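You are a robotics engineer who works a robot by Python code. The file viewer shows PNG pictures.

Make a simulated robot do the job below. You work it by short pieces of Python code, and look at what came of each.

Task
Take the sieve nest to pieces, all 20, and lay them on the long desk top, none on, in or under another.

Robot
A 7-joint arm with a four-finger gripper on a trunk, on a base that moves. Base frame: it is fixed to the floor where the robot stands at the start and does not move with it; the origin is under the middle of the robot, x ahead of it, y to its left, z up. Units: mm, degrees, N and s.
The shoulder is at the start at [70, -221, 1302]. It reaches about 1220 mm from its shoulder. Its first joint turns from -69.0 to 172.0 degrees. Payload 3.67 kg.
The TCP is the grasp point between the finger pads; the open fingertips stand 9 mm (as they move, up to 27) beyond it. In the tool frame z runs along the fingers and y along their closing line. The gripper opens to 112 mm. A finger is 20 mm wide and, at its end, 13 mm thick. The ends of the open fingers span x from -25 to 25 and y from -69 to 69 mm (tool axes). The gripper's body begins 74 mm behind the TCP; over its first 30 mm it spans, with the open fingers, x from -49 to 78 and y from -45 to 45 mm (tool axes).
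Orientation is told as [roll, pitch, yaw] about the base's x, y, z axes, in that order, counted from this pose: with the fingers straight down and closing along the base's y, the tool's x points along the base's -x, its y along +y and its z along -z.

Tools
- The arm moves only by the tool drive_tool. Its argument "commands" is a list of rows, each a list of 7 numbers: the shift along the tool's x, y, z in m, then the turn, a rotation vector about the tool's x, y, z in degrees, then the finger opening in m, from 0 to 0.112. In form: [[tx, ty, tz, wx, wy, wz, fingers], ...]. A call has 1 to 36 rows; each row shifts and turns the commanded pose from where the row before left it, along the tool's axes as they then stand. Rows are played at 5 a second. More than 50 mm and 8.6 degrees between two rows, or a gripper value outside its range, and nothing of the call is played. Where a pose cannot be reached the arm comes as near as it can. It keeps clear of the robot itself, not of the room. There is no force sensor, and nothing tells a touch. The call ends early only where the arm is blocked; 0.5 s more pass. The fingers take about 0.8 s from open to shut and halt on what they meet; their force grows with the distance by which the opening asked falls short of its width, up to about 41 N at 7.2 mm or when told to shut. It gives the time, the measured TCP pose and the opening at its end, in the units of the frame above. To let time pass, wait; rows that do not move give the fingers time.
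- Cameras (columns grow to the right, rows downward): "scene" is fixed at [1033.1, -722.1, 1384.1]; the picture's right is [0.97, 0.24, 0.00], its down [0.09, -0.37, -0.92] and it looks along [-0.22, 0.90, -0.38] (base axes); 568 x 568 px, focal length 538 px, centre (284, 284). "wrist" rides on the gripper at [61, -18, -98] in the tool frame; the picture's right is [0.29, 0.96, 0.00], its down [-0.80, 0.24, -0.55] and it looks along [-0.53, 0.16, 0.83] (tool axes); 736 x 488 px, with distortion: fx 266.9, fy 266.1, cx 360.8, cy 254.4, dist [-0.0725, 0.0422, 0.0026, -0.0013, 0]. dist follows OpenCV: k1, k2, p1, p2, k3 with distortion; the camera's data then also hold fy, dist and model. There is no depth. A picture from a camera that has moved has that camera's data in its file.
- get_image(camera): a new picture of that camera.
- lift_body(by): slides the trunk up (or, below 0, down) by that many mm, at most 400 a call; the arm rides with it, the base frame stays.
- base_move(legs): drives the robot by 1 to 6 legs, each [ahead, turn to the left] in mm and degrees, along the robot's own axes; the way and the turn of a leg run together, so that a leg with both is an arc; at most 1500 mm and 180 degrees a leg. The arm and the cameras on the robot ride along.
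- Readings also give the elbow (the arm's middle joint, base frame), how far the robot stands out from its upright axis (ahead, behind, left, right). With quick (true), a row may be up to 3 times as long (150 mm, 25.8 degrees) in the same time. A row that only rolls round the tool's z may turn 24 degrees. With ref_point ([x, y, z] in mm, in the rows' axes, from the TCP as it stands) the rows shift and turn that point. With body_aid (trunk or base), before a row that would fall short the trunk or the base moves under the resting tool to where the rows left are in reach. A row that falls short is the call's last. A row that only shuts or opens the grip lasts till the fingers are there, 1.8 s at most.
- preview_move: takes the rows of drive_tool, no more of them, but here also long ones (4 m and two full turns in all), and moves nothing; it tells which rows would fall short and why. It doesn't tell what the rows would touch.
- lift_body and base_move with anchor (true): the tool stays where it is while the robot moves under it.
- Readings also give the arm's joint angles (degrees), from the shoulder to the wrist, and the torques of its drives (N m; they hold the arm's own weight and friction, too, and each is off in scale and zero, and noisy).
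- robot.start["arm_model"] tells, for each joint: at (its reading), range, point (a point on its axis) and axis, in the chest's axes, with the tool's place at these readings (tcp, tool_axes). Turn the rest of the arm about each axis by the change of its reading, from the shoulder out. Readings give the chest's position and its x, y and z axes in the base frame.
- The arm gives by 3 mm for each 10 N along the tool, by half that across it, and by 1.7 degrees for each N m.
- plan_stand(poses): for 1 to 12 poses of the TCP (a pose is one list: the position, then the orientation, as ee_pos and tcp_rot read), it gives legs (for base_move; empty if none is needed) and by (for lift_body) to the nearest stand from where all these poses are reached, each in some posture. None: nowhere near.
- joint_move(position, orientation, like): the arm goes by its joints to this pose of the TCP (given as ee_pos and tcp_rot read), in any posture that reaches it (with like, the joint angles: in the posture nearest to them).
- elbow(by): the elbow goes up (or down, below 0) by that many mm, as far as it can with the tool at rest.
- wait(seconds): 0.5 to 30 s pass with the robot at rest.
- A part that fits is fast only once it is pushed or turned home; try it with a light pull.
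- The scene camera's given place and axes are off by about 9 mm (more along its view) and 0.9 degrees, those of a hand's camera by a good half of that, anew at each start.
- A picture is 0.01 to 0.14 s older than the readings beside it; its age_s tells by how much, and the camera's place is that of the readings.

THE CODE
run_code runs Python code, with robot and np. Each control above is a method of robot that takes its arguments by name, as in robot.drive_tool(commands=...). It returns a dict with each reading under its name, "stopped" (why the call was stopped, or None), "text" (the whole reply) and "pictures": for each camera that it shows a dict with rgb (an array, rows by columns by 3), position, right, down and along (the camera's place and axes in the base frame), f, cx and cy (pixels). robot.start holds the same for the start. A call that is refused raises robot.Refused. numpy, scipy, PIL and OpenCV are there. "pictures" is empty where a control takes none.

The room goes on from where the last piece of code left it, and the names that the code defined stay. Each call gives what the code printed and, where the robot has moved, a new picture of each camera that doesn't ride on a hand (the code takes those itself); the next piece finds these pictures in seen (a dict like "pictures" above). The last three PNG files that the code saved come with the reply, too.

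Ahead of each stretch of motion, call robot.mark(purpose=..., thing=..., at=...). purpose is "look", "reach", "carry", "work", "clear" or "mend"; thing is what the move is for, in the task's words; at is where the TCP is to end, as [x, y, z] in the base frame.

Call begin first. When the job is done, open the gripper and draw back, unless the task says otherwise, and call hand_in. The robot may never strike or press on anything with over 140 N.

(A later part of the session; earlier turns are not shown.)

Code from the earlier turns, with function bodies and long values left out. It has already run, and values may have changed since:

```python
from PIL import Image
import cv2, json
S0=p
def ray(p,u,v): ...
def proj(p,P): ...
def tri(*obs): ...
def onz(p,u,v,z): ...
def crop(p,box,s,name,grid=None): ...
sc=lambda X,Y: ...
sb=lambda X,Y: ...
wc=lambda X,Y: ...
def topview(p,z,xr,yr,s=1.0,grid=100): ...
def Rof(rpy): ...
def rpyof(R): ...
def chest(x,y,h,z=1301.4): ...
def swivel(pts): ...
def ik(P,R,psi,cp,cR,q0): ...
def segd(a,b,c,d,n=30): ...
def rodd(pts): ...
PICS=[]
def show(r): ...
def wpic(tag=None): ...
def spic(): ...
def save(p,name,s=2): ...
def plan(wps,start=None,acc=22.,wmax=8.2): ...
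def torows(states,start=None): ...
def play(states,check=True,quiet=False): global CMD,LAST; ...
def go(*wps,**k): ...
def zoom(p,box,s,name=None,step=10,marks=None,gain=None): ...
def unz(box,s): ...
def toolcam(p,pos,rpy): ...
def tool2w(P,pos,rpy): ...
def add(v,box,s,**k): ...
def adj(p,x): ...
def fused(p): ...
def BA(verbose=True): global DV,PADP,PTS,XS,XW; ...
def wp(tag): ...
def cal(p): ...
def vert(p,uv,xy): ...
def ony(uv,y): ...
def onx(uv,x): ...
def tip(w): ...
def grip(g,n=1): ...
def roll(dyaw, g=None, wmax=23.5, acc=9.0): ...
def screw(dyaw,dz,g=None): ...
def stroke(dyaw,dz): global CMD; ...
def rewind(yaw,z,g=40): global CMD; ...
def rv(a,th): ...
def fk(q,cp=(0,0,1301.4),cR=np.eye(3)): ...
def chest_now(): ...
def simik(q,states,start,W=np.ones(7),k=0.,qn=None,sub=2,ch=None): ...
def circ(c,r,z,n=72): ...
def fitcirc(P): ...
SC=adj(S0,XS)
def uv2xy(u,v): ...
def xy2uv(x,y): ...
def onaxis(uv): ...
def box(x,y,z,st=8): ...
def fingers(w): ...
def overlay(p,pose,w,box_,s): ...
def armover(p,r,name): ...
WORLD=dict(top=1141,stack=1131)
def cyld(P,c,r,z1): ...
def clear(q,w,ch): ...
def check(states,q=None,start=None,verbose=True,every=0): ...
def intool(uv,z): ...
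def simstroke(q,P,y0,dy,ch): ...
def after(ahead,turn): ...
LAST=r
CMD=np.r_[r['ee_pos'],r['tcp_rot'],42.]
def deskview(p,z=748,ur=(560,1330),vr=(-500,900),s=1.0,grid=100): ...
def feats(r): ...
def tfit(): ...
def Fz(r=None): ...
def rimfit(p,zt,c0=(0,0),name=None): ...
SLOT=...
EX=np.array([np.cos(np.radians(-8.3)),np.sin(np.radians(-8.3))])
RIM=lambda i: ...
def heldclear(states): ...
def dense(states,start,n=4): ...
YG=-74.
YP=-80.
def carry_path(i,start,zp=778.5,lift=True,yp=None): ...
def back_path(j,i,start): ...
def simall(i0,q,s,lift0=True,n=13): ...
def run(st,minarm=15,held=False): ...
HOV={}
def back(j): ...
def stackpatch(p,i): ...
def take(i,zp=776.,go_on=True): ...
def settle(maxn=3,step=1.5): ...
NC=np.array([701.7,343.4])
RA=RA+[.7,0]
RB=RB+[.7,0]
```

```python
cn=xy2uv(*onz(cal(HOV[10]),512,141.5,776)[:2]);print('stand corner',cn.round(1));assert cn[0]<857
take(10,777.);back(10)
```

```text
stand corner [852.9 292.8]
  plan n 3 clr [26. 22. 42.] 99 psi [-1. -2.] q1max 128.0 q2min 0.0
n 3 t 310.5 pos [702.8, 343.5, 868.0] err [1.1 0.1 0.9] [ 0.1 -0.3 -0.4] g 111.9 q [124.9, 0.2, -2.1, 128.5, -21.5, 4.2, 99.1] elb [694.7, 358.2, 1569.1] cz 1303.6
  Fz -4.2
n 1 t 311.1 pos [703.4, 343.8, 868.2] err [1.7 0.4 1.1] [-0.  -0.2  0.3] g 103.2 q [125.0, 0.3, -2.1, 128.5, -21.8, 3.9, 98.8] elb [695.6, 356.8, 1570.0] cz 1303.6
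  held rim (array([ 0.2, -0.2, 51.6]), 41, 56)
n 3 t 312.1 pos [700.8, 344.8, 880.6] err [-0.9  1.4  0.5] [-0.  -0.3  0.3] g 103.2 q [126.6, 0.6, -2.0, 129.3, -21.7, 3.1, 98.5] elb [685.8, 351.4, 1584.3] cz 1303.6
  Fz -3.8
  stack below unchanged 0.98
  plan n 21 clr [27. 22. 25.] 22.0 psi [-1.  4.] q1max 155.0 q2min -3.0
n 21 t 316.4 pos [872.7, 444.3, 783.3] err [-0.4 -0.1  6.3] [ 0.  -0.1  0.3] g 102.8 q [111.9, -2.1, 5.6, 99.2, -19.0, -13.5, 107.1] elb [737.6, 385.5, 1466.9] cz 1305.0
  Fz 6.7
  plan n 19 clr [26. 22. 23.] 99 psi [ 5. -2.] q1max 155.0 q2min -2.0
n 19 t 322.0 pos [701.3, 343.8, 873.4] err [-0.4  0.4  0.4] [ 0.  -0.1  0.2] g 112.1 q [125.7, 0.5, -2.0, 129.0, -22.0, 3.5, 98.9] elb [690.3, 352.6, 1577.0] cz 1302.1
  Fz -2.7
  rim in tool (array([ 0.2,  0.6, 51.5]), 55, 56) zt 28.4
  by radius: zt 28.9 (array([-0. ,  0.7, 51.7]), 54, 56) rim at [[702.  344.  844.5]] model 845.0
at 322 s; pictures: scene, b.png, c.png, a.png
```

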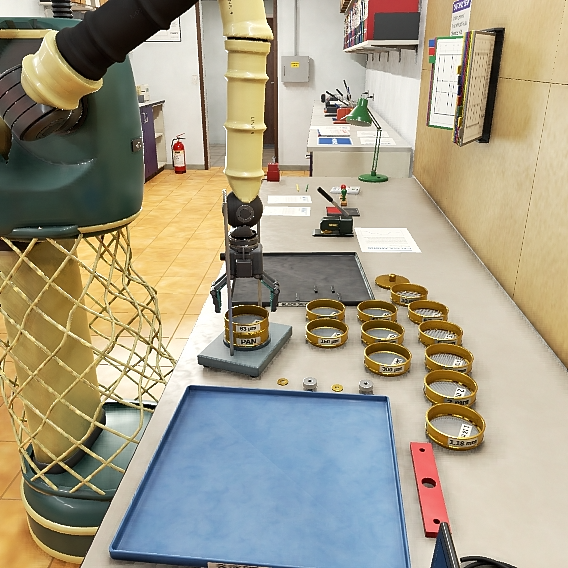

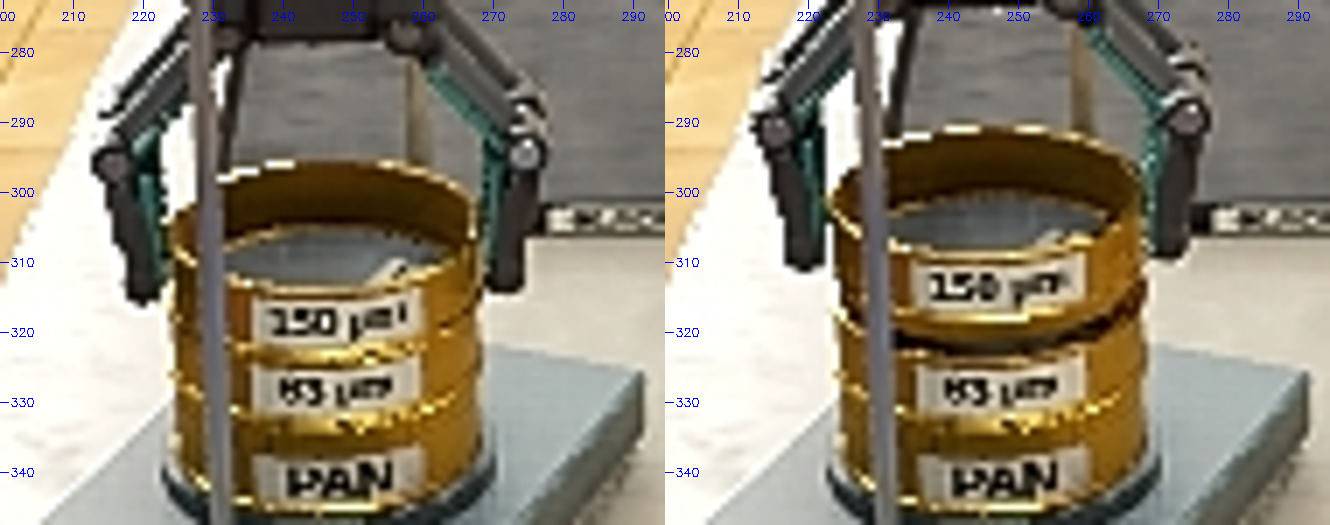

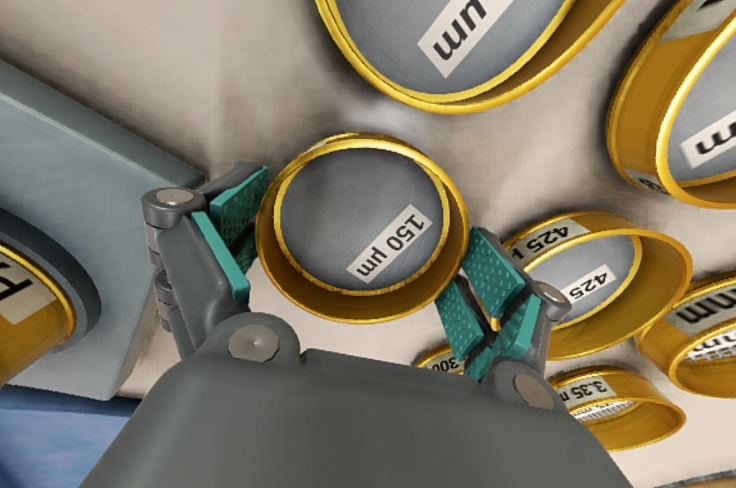

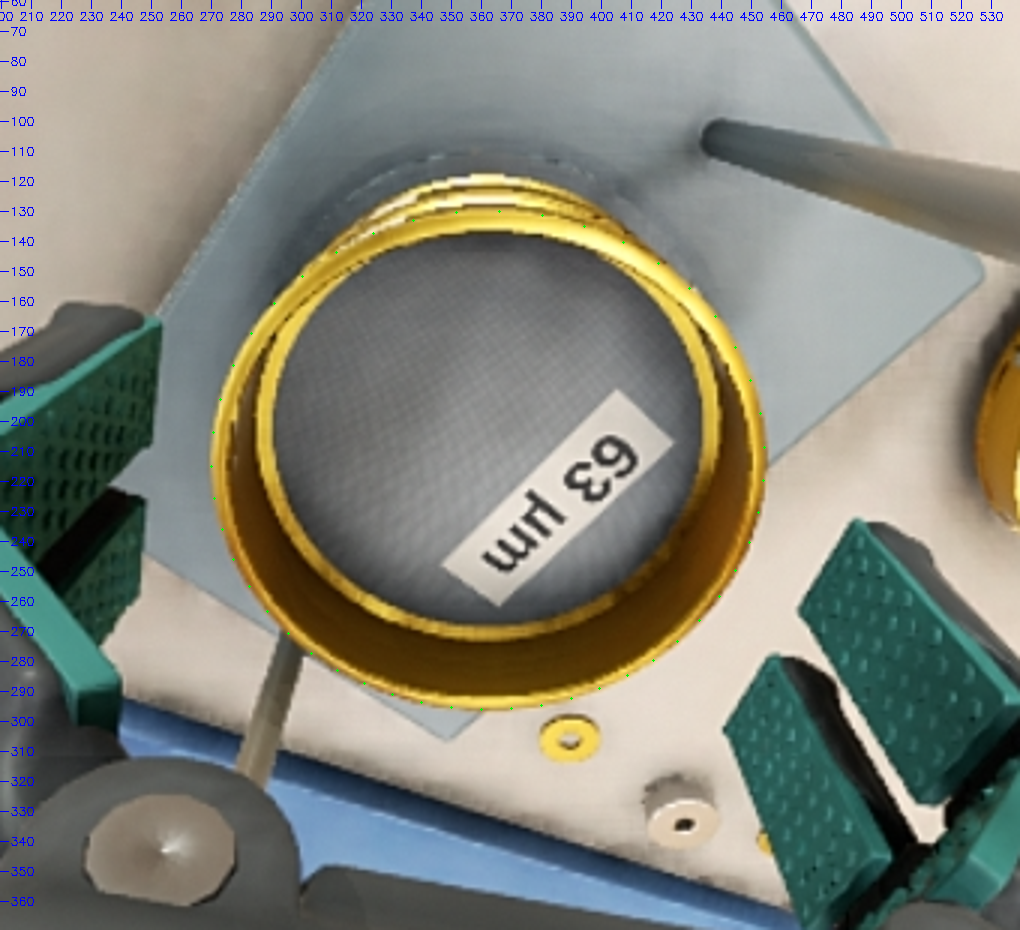

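```python
tags={p['tag']:p for p in PICS}
for i in range(1,11): print(i,rimfit(tags['g%d'%i],0)[0],rimfit(tags['p%d'%i],0)[0])
```

```text
1 [ 1.2  0.3 52.1] [ 0.7  0.1 51.8]
2 [ 0.4  0.2 51.9] [ 0.3  0.  51.7]
3 [-0.5  0.2 52.3] [-0.4 -0.  52.1]
4 [ 1.8  0.4 52.4] [ 2.   0.2 52.3]
5 [ 0.2 -0.  51.8] [ 0.4 -0.3 51.7]
6 [ 2.1  0.2 51.5] [ 1.9  0.  51.5]
7 [ 1.4  0.  51.5] [ 1.4 -0.1 51.5]
8 [ 0.5  0.6 52.7] [ 0.9  0.4 52.7]
9 [ 0.6  0.1 52. ] [ 0.6  0.1 51.9]
10 [ 0.2 -0.2 51.6] [ 2.7 -0.9 49.8]
at 322 s; pictures: none, as the robot has not moved
```

```python
(c_,inl_,n_),z2_=HOV[11]['fit'];HOV[11]['fit']=((c_,inl_,n_),z2_+3.6)
take(11,776.);print('placed rim',rimfit(PICS[-1],0));back(11)
```

```text
plan n 3 clr [24. 22. 42.] 99 psi [-2. -2.] q1max 125.0 q2min -0.0
n 3 t 322.9 pos [703.4, 342.2, 842.8] err [ 1.7 -1.2  1.1] [ 0.  -0.1  0.2] g 112.1 q [121.7, -0.8, -2.8, 127.0, -27.8, 5.9, 105.4] elb [707.1, 367.0, 1546.1] cz 1302.5
  Fz -3.9
n 1 t 323.4 pos [700.7, 343.2, 842.9] err [-1.  -0.2  1.2] [ 0.1 -0.2  0.2] g 103.5 q [121.8, -0.8, -2.8, 127.1, -27.8, 6.0, 105.4] elb [706.8, 368.6, 1547.2] cz 1302.5
  held rim (array([ 0. ,  0.5, 52.5]), 49, 56)
n 3 t 324.4 pos [701.0, 343.2, 856.2] err [-0.7 -0.2  1.5] [ 0.1 -0.1  0.2] g 103.5 q [123.4, -0.3, -2.5, 127.9, -27.7, 5.0, 105.1] elb [700.6, 363.5, 1556.8] cz 1302.4
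  Fz -3.7
  stack below unchanged 0.99
  plan n 21 clr [25. 22. 25.] 22.0 psi [-2.  7.] q1max 155.0 q2min -0.0
n 21 t 328.9 pos [893.1, 328.8, 777.3] err [1.5 1.  1.3] [-0.3 -0.2 -0.1] g 103.5 q [111.4, 8.2, 2.5, 98.1, -23.4, -14.2, 100.8] elb [744.4, 291.6, 1457.5] cz 1302.5
  Fz -5.0
  settle 774.5 777.3 -0.7
placed rim (array([ 0.3,  0.4, 52.7]), 52, 55)
  plan n 19 clr [24. 22. 23.] 99 psi [ 6. -3.] q1max 156.0 q2min -1.0
n 19 t 334.1 pos [701.1, 343.4, 849.0] err [-0.6  0.   0. ] [ 0.2 -0.2 -0.2] g 112.0 q [122.6, -0.7, -2.8, 127.6, -28.8, 6.0, 106.7] elb [702.8, 364.0, 1552.4] cz 1302.7
  Fz -3.7
  rim in tool (array([ 0.7,  0.4, 51.3]), 55, 56) zt 28.0
  by radius: zt 29.0 (array([ 0.2,  0.6, 51.7]), 56, 56) rim at [[701.7 343.8 820. ]] model 821.0
at 334 s; pictures: scene, b.png, c.png, a.png
```

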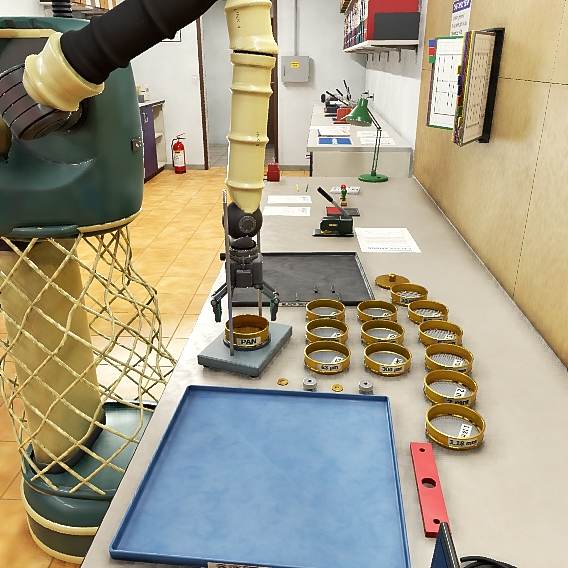

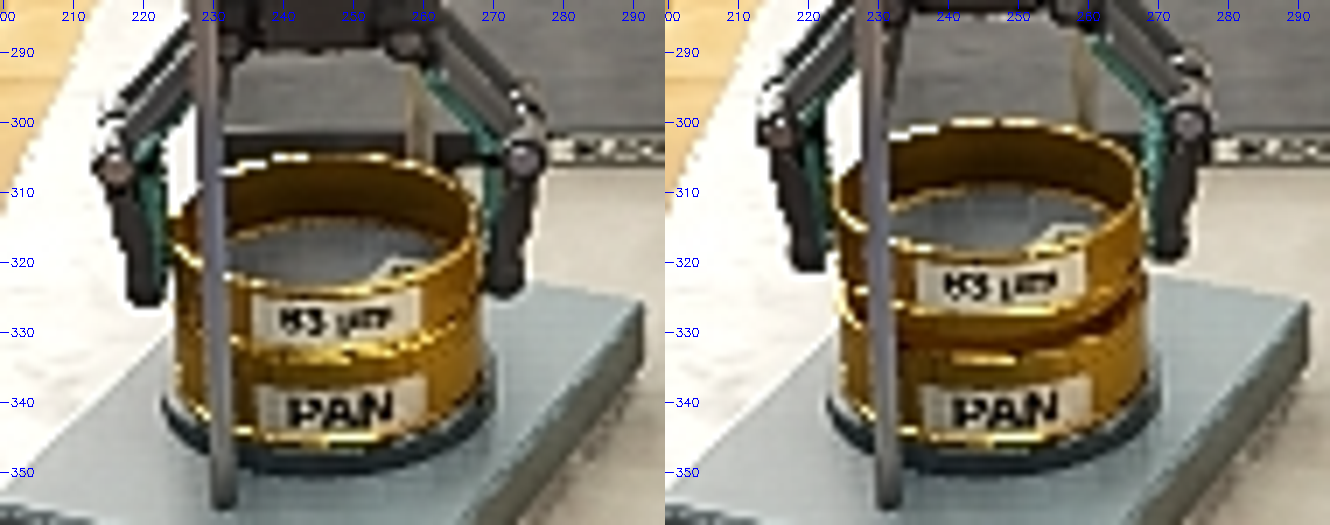

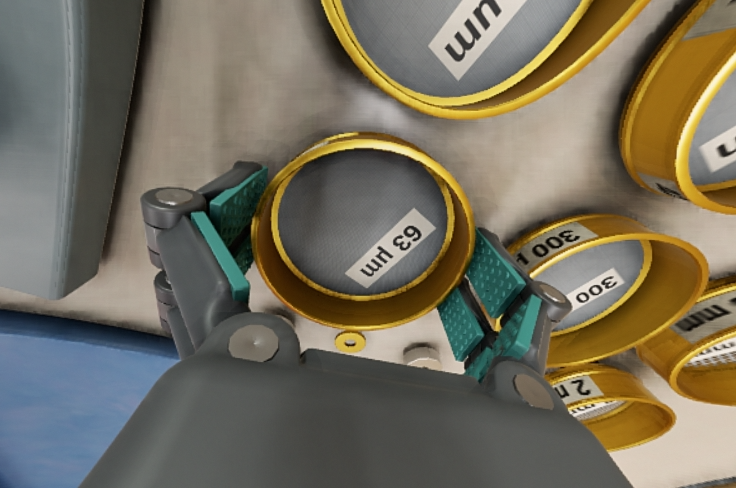

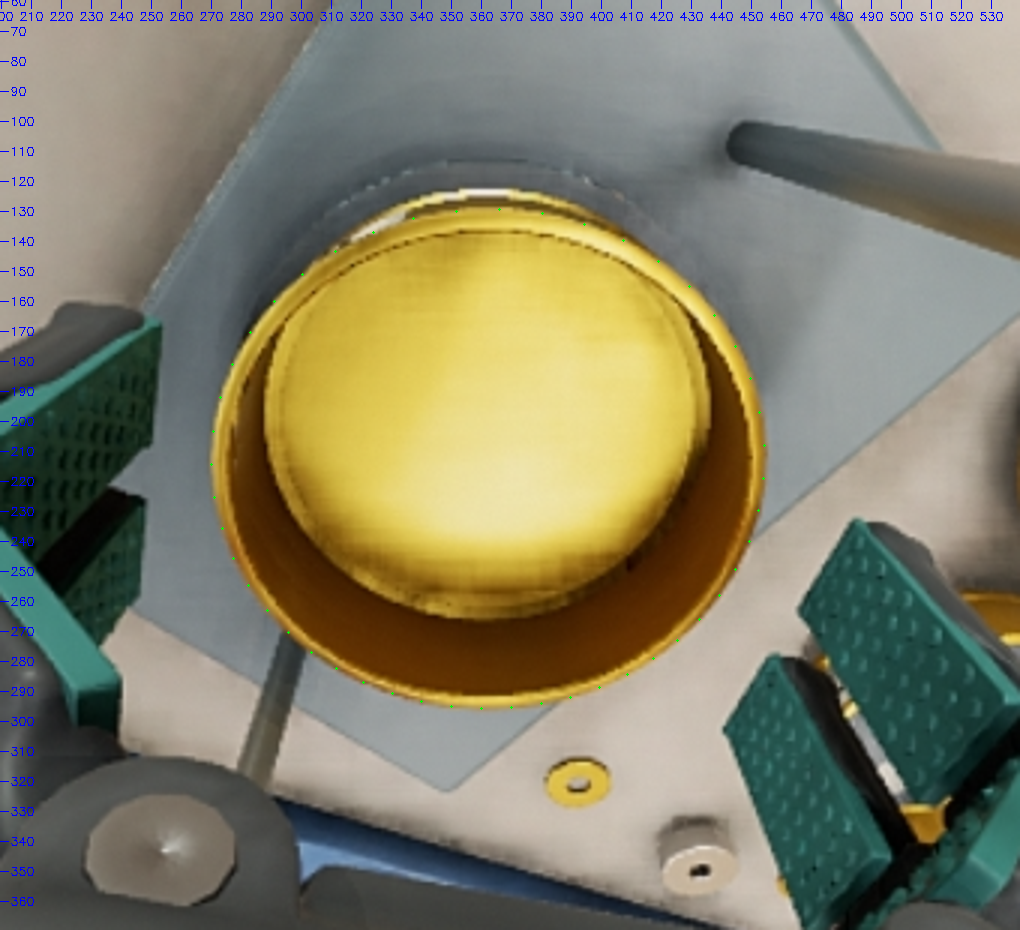

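```python
(c_,inl_,n_),z2_=HOV[12]['fit'];HOV[12]['fit']=((c_,inl_,n_),z2_+4)
take(12,go_on=False)
S50=spic();zoom(S50,(190,285,300,385),10,'a.png',gain=0.8,marks=proj(SC,np.vstack([circ(NC,50,z,24) for z in(798,)])))
```

```text
plan n 4 clr [19. 22. 42.] 99 psi [-3. -4.] q1max 122.0 q2min -2.0
n 4 t 335.3 pos [701.8, 343.2, 818.2] err [ 0.1 -0.2  0.7] [ 0.2 -0.2 -0.3] g 112.0 q [118.6, -1.5, -3.2, 125.5, -27.6, 7.9, 106.2] elb [718.7, 375.1, 1521.6] cz 1303.3
  Fz -2.6
n 1 t 335.8 pos [702.1, 343.1, 818.3] err [ 0.4 -0.3  0.8] [ 0.2 -0.2  0.2] g 103.1 q [118.6, -1.5, -3.3, 125.5, -27.9, 8.0, 105.9] elb [718.7, 375.1, 1521.6] cz 1303.3
  held rim (array([-0.4,  0.6, 52.9]), 54, 56)
n 3 t 336.9 pos [701.6, 342.6, 831.7] err [-0.1 -0.8  1.2] [ 0.2 -0.2  0.1] g 103.1 q [120.3, -1.1, -3.0, 126.4, -27.8, 7.1, 105.6] elb [711.6, 369.0, 1533.4] cz 1303.3
  Fz -4.8
at 337 s; pictures: scene, b.png, a.png
```

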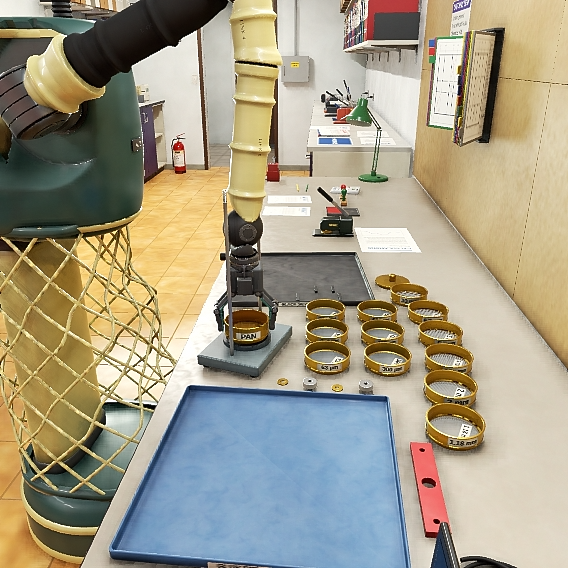

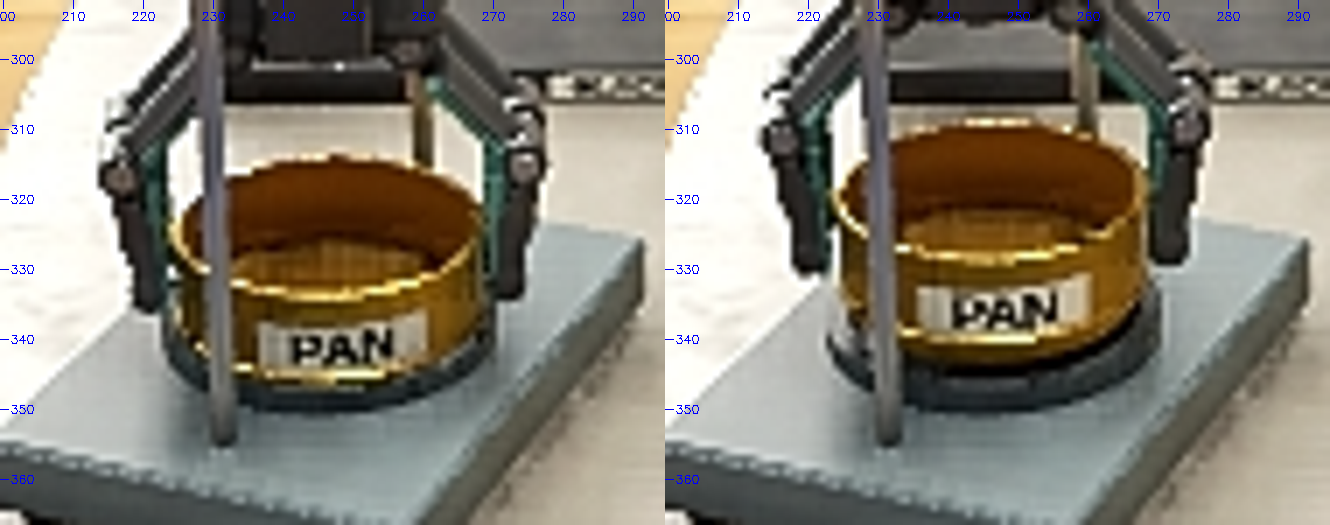

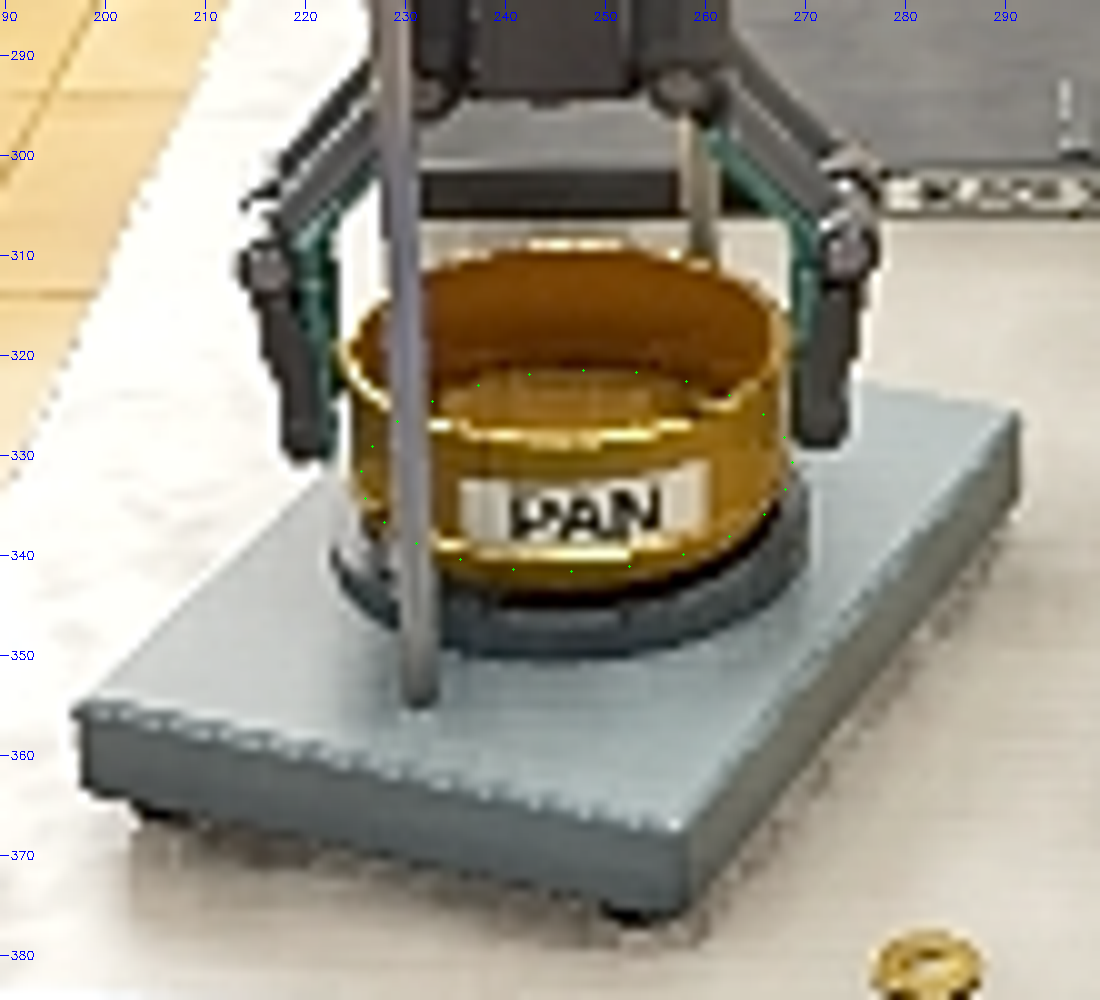

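```python
WORLD['stack']=786
HELD=np.vstack([circ((0,0),52,z,48) for z in(-3,12,30)]+[circ((0,0),47,40,48)])
P=uv2xy(*SLOT[12]);c0=CMD[:2].copy()
st=plan([dict(p=[*c0,1110],yaw=YG-3,b=28,v=44),dict(p=[*(c0+EX*125),1112],yaw=YP,b=60,v=40),dict(p=[*uv2xy(880,385),1040],b=60,v=44),dict(p=[*P,900],b=60,v=44),dict(p=[*P,798],v=40),dict(z=785.5,v=4)],acc=18)
d=dense(st,CMD,2)
for x in d: x[6]=103
Q,c,sw=check(d,every=4);print(heldclear(d))
print('tray edge',[xy2uv(*onz(cal(tags['p9']),*a,760)[:2]).round(0) for a in[(180,8),(260,48),(420,100)]])
print('stand edge',[xy2uv(*onz(cal(tags['p9']),*a,776)[:2]).round(0) for a in[(0,280),(150,325)]])
```

```text
rows 50 clear arm/body/fingers [22. 22. 20.] at [ 0 12 23] swivel [-3.  9. -1.] qmax [155.  12.  16. 135. -16.   7. 120.] qmin [116. -18.  -3. 116. -28. -31. 103.] qend [116. -18.   8. 116. -16.   2. 120.] maxdq 3.0
0 [702. 343. 836.   0.   0. -74. 103.] [121.  -1.  -3. 127. -28.   7. 106.] [22. 22. 42.] -3
4 [702. 343. 890.   0.   0. -75. 103.] [128.   1.  -2. 130. -28.   2. 106.] [27. 22. 43.] -1
8 [702. 343. 976.   0.   0. -76. 103.] [139.   4.  -0. 133. -28.  -6. 105.] [29. 22. 43.] 3
12 [ 702.  343. 1062.    0.    0.  -76.  103.] [150.   8.   2. 135. -27. -17. 105.] [48. 22. 44.] 8
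16 [ 746.  337. 1111.    0.    0.  -78.  103.] [154.  11.   3. 129. -25. -27. 103.] [90. 50. 28.] 11
20 [ 812.  356. 1102.    0.    0.  -80.  103.] [148.  10.   5. 120. -23. -31. 104.] [104.  64.  52.] 12
24 [ 812.  434. 1074.    0.    0.  -80.  103.] [144.   4.  11. 119. -20. -28. 109.] [73. 52. 21.] 9
28 [ 796.  509. 1037.    0.    0.  -80.  103.] [141.  -3.  15. 118. -18. -24. 114.] [77. 64. 47.] 7
32 [757. 530. 968.   0.   0. -80. 103.] [135.  -9.  15. 121. -17. -15. 117.] [69. 63. 70.] 4
36 [723. 529. 891.   0.   0. -80. 103.] [128. -13.  12. 122. -16.  -5. 119.] [54. 52. 75.] 2
40 [716. 528. 819.   0.   0. -80. 103.] [120. -17.   9. 119. -16.  -0. 120.] [54. 52. 76.] 0
44 [716. 528. 795.   0.   0. -80. 103.] [117. -17.   8. 117. -16.   1. 120.] [55. 52. 76.] 0
48 [716. 528. 787.   0.   0. -80. 103.] [116. -18.   8. 117. -16.   2. 120.] [55. 52. 76.] -1
22.0
tray edge [array([847., 473.]), array([875., 470.]), array([940., 472.])]
stand edge [array([764., 334.]), array([828., 315.])]
at 337 s; pictures: none, as the robot has not moved
```

```python
run(st,held=True);print('Fz',Fz());settle()
w=wp('p12');save(w,'a.png');print(rimfit(w,0))
S51=spic();zoom(S51,(190,270,360,400),7,'b.png',gain=0.8)
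```

```text
plan n 25 clr [22. 22. 20.] 22.0 psi [-3. -1.] q1max 155.0 q2min -18.0
n 25 t 342.3 pos [715.8, 528.8, 785.9] err [-0.3  0.4  0.4] [-0.3 -0.2  0. ] g 103.1 q [116.2, -17.7, 7.9, 116.5, -9.9, 1.7, 113.8] elb [692.2, 525.0, 1490.2] cz 1303.1
Fz -5.6
  settle 784.0 786.2 -4.1
  settle 782.5 786.0 -1.8
(array([-1.5,  0.3, 52.8]), 46, 56)
at 343 s; pictures: scene, a.png, b.png
```

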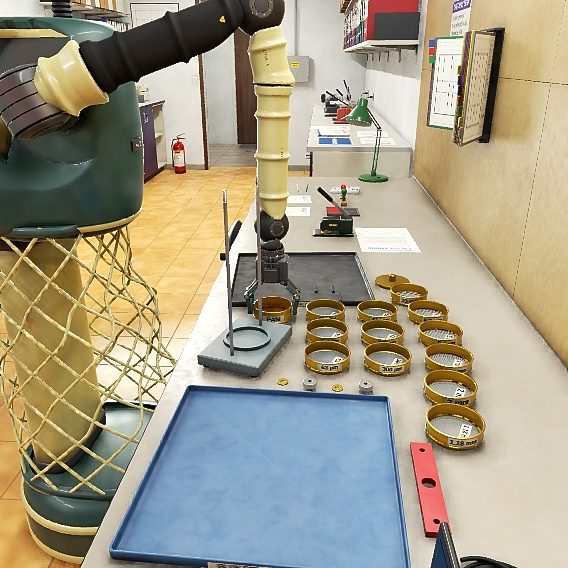

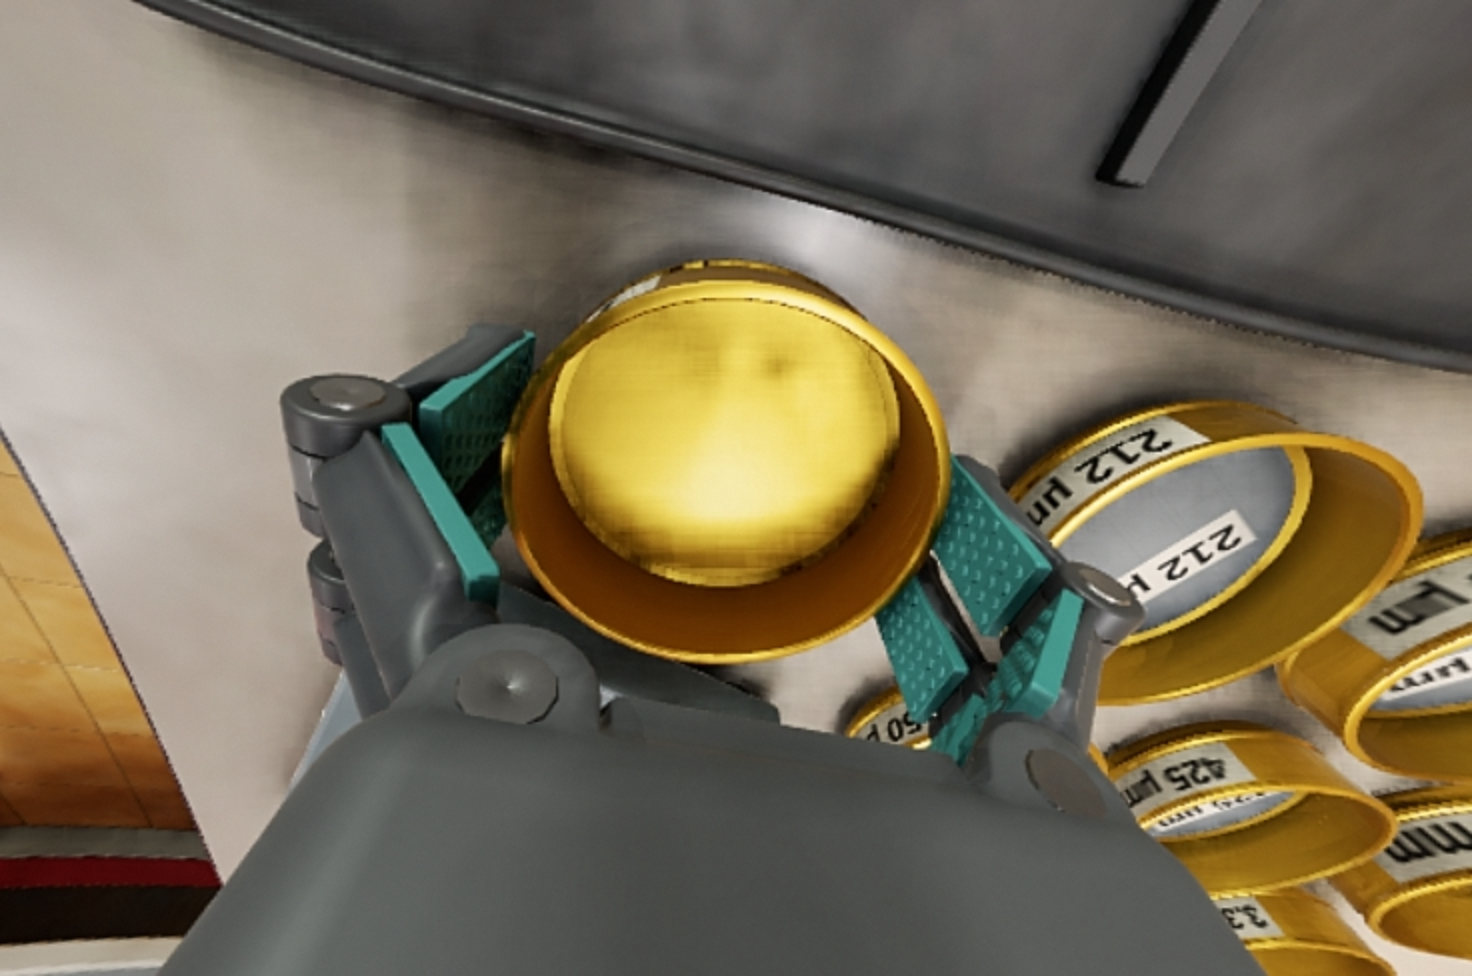

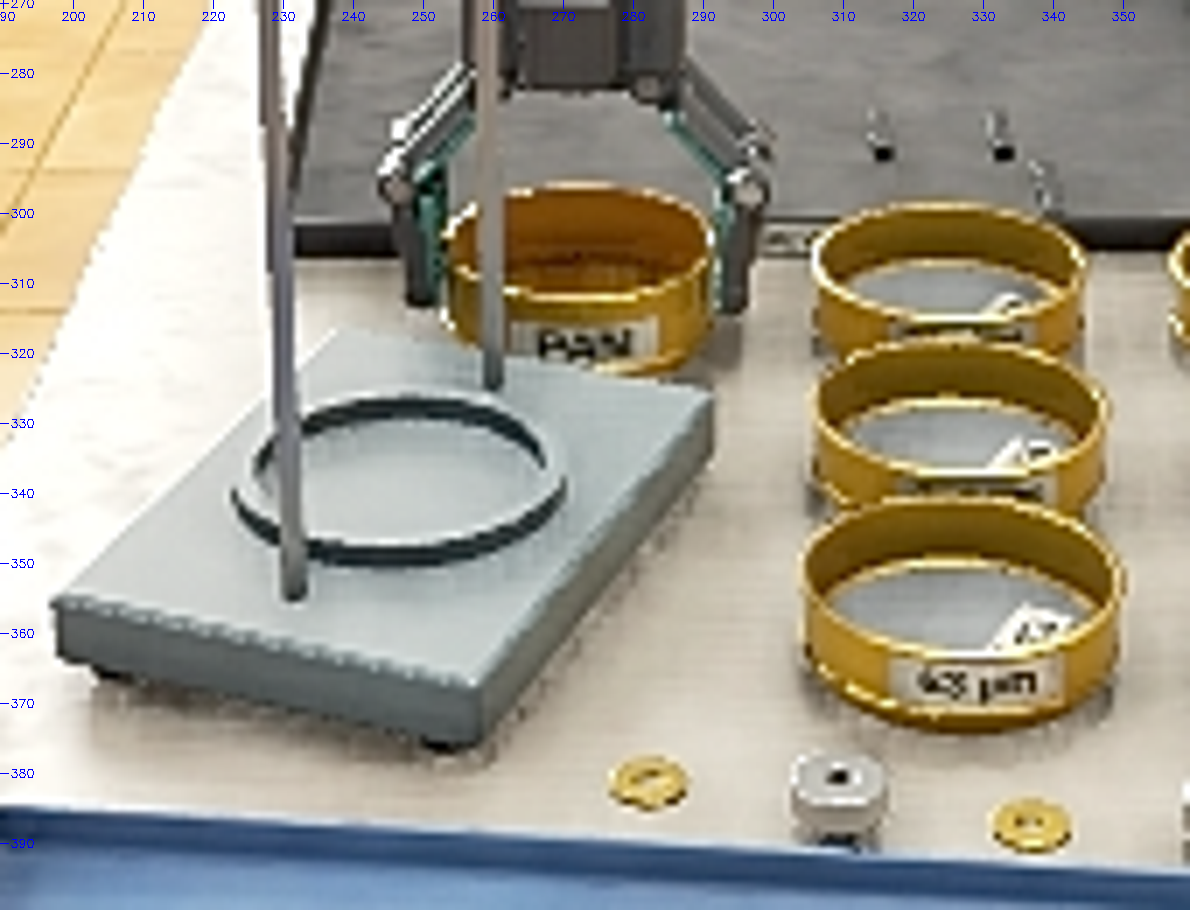

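```python
E=uv2xy(880,400)
robot.mark(purpose='clear',thing='pan of the sieve nest',at=[*E.round(),1200])
s=CMD.copy();s[6]=112;play([s],check=False);assert LAST['grip_width']>110
run(plan([dict(z=CMD[2]+30,v=16),dict(p=[*P,900],b=60),dict(p=[*E,1200])],acc=18))
WF=wp('final');SF=spic();save(WF,'a.png')
zoom(SF,(185,255,505,550),4,'b.png')
Image.fromarray(deskview(cal(WF),z=779,ur=(560,1300),vr=(-380,760),s=1.2,grid=0)).save('c.png')
# anything else moved? compare with the first picture
df=np.abs(cv2.GaussianBlur(SF['rgb'],(0,0),1).astype(int)-cv2.GaussianBlur(S0['rgb'],(0,0),1).astype(int)).max(2)
for n,b in dict(blue=(112,480,400,566),black=(290,250,376,297),stand=(197,356,262,378),far=(300,180,425,250)).items(): print(n,int(np.percentile(df[b[1]:b[3],b[0]:b[2]],99)))
```

```text
n 1 t 344.1 pos [716.5, 528.4, 783.6] err [0.4 0.  1.1] [-0.2 -0.2  0. ] g 112.1 q [115.9, -17.7, 7.8, 116.3, -9.8, 1.9, 113.6] elb [692.8, 524.0, 1486.1] cz 1303.1
  plan n 13 clr [53. 52. 76.] 99 psi [-0.  6.] q1max 155.0 q2min -17.0
n 13 t 347.0 pos [794.7, 547.7, 1202.5] err [-2.5  1.   2.5] [-0.1 -0.2  0.2] g 112.1 q [154.5, -0.7, 21.0, 114.6, -12.7, -41.8, 113.4] elb [500.4, 364.4, 1759.1] cz 1303.6
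blue 14
black 17
stand 62
far 7
at 347 s; pictures: scene, a.png, b.png, c.png
```

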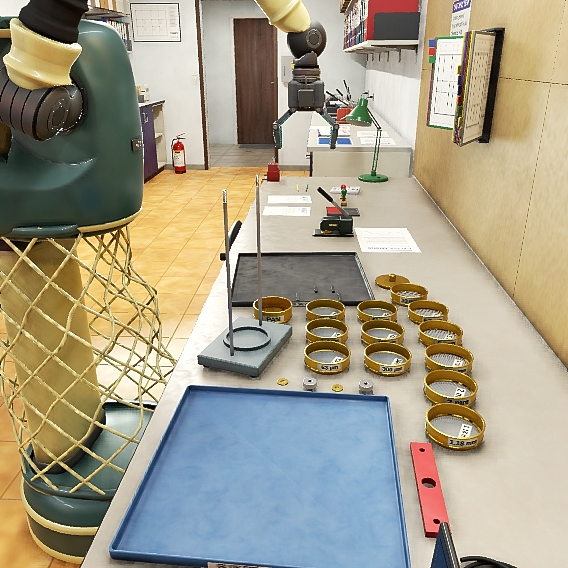

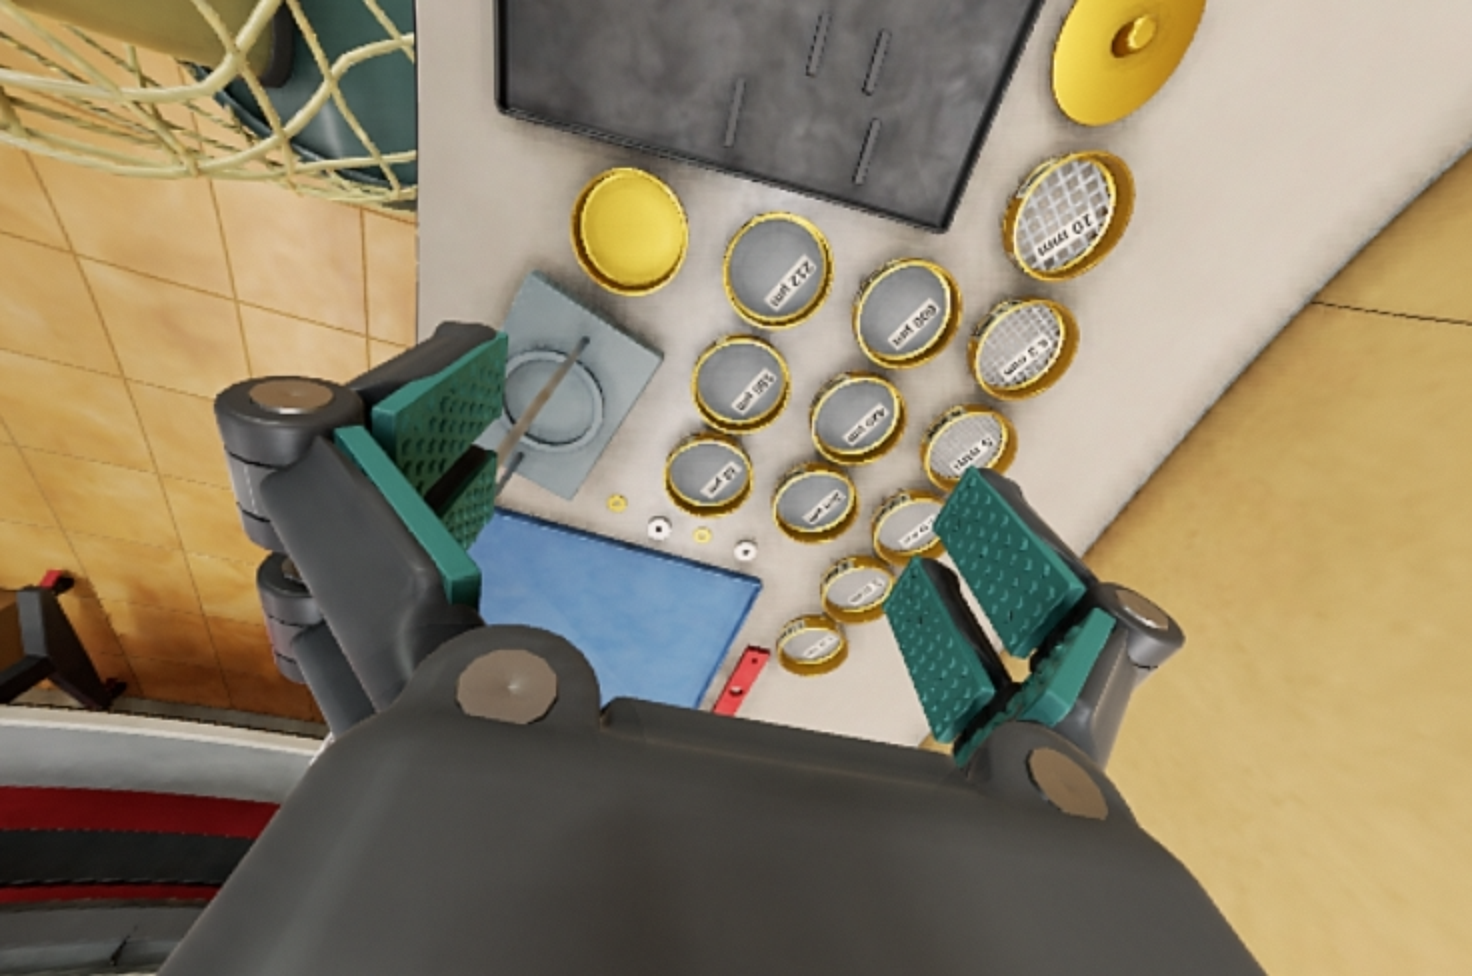

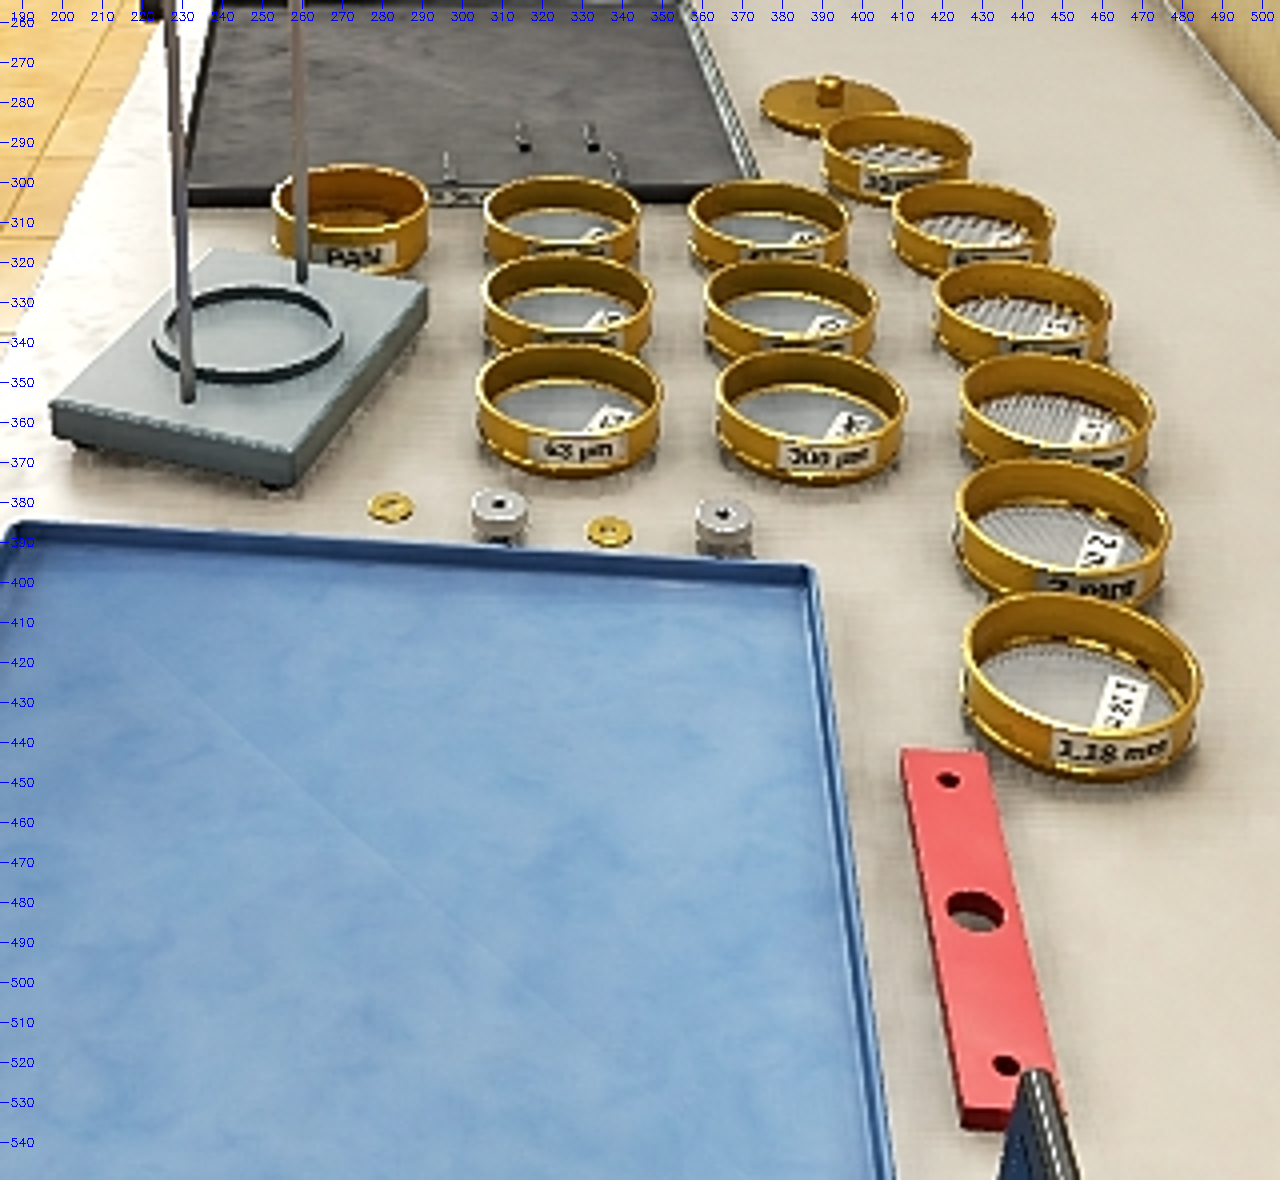

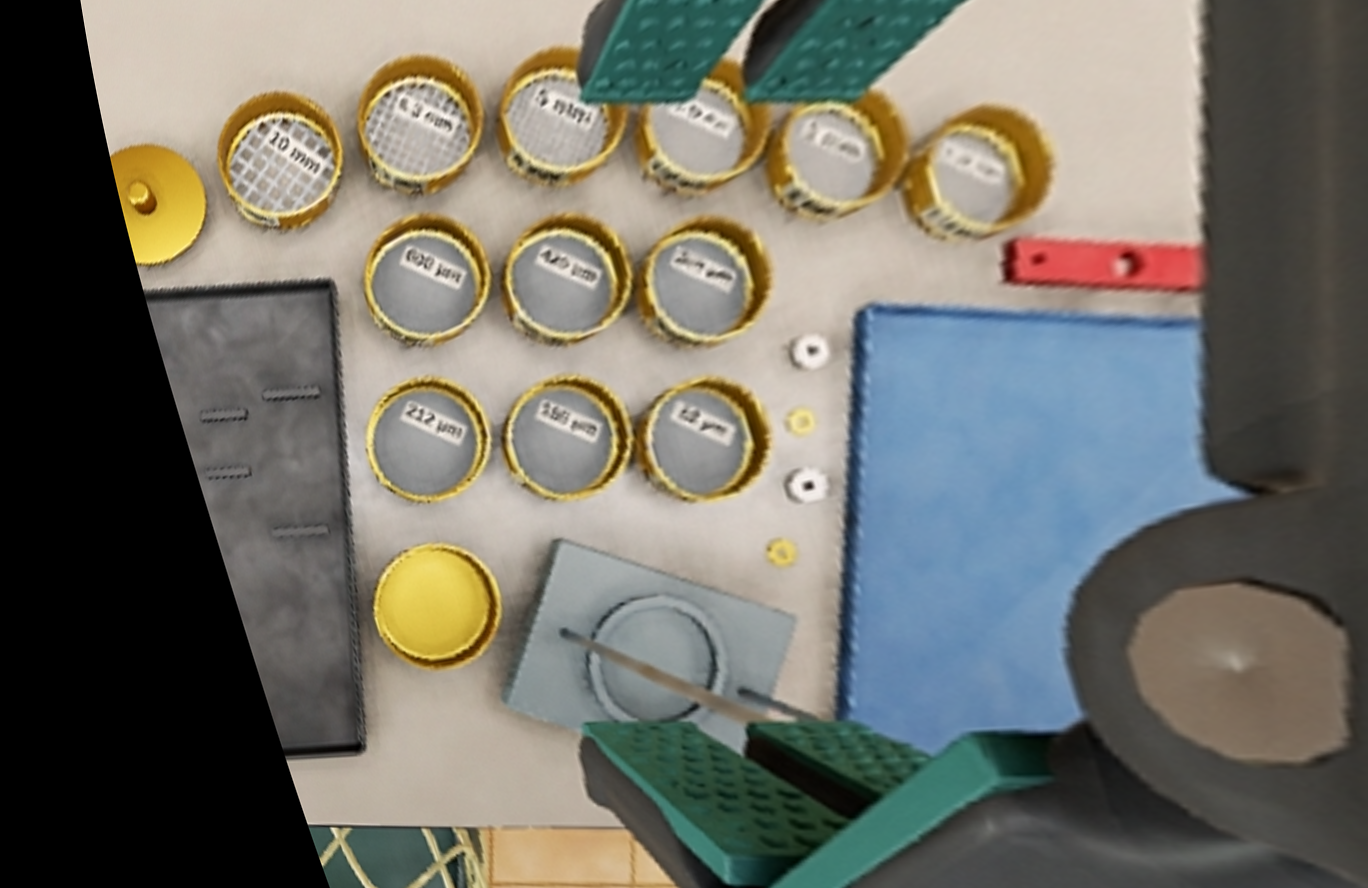

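Request:
hand_in()

```text
Handed in.
```

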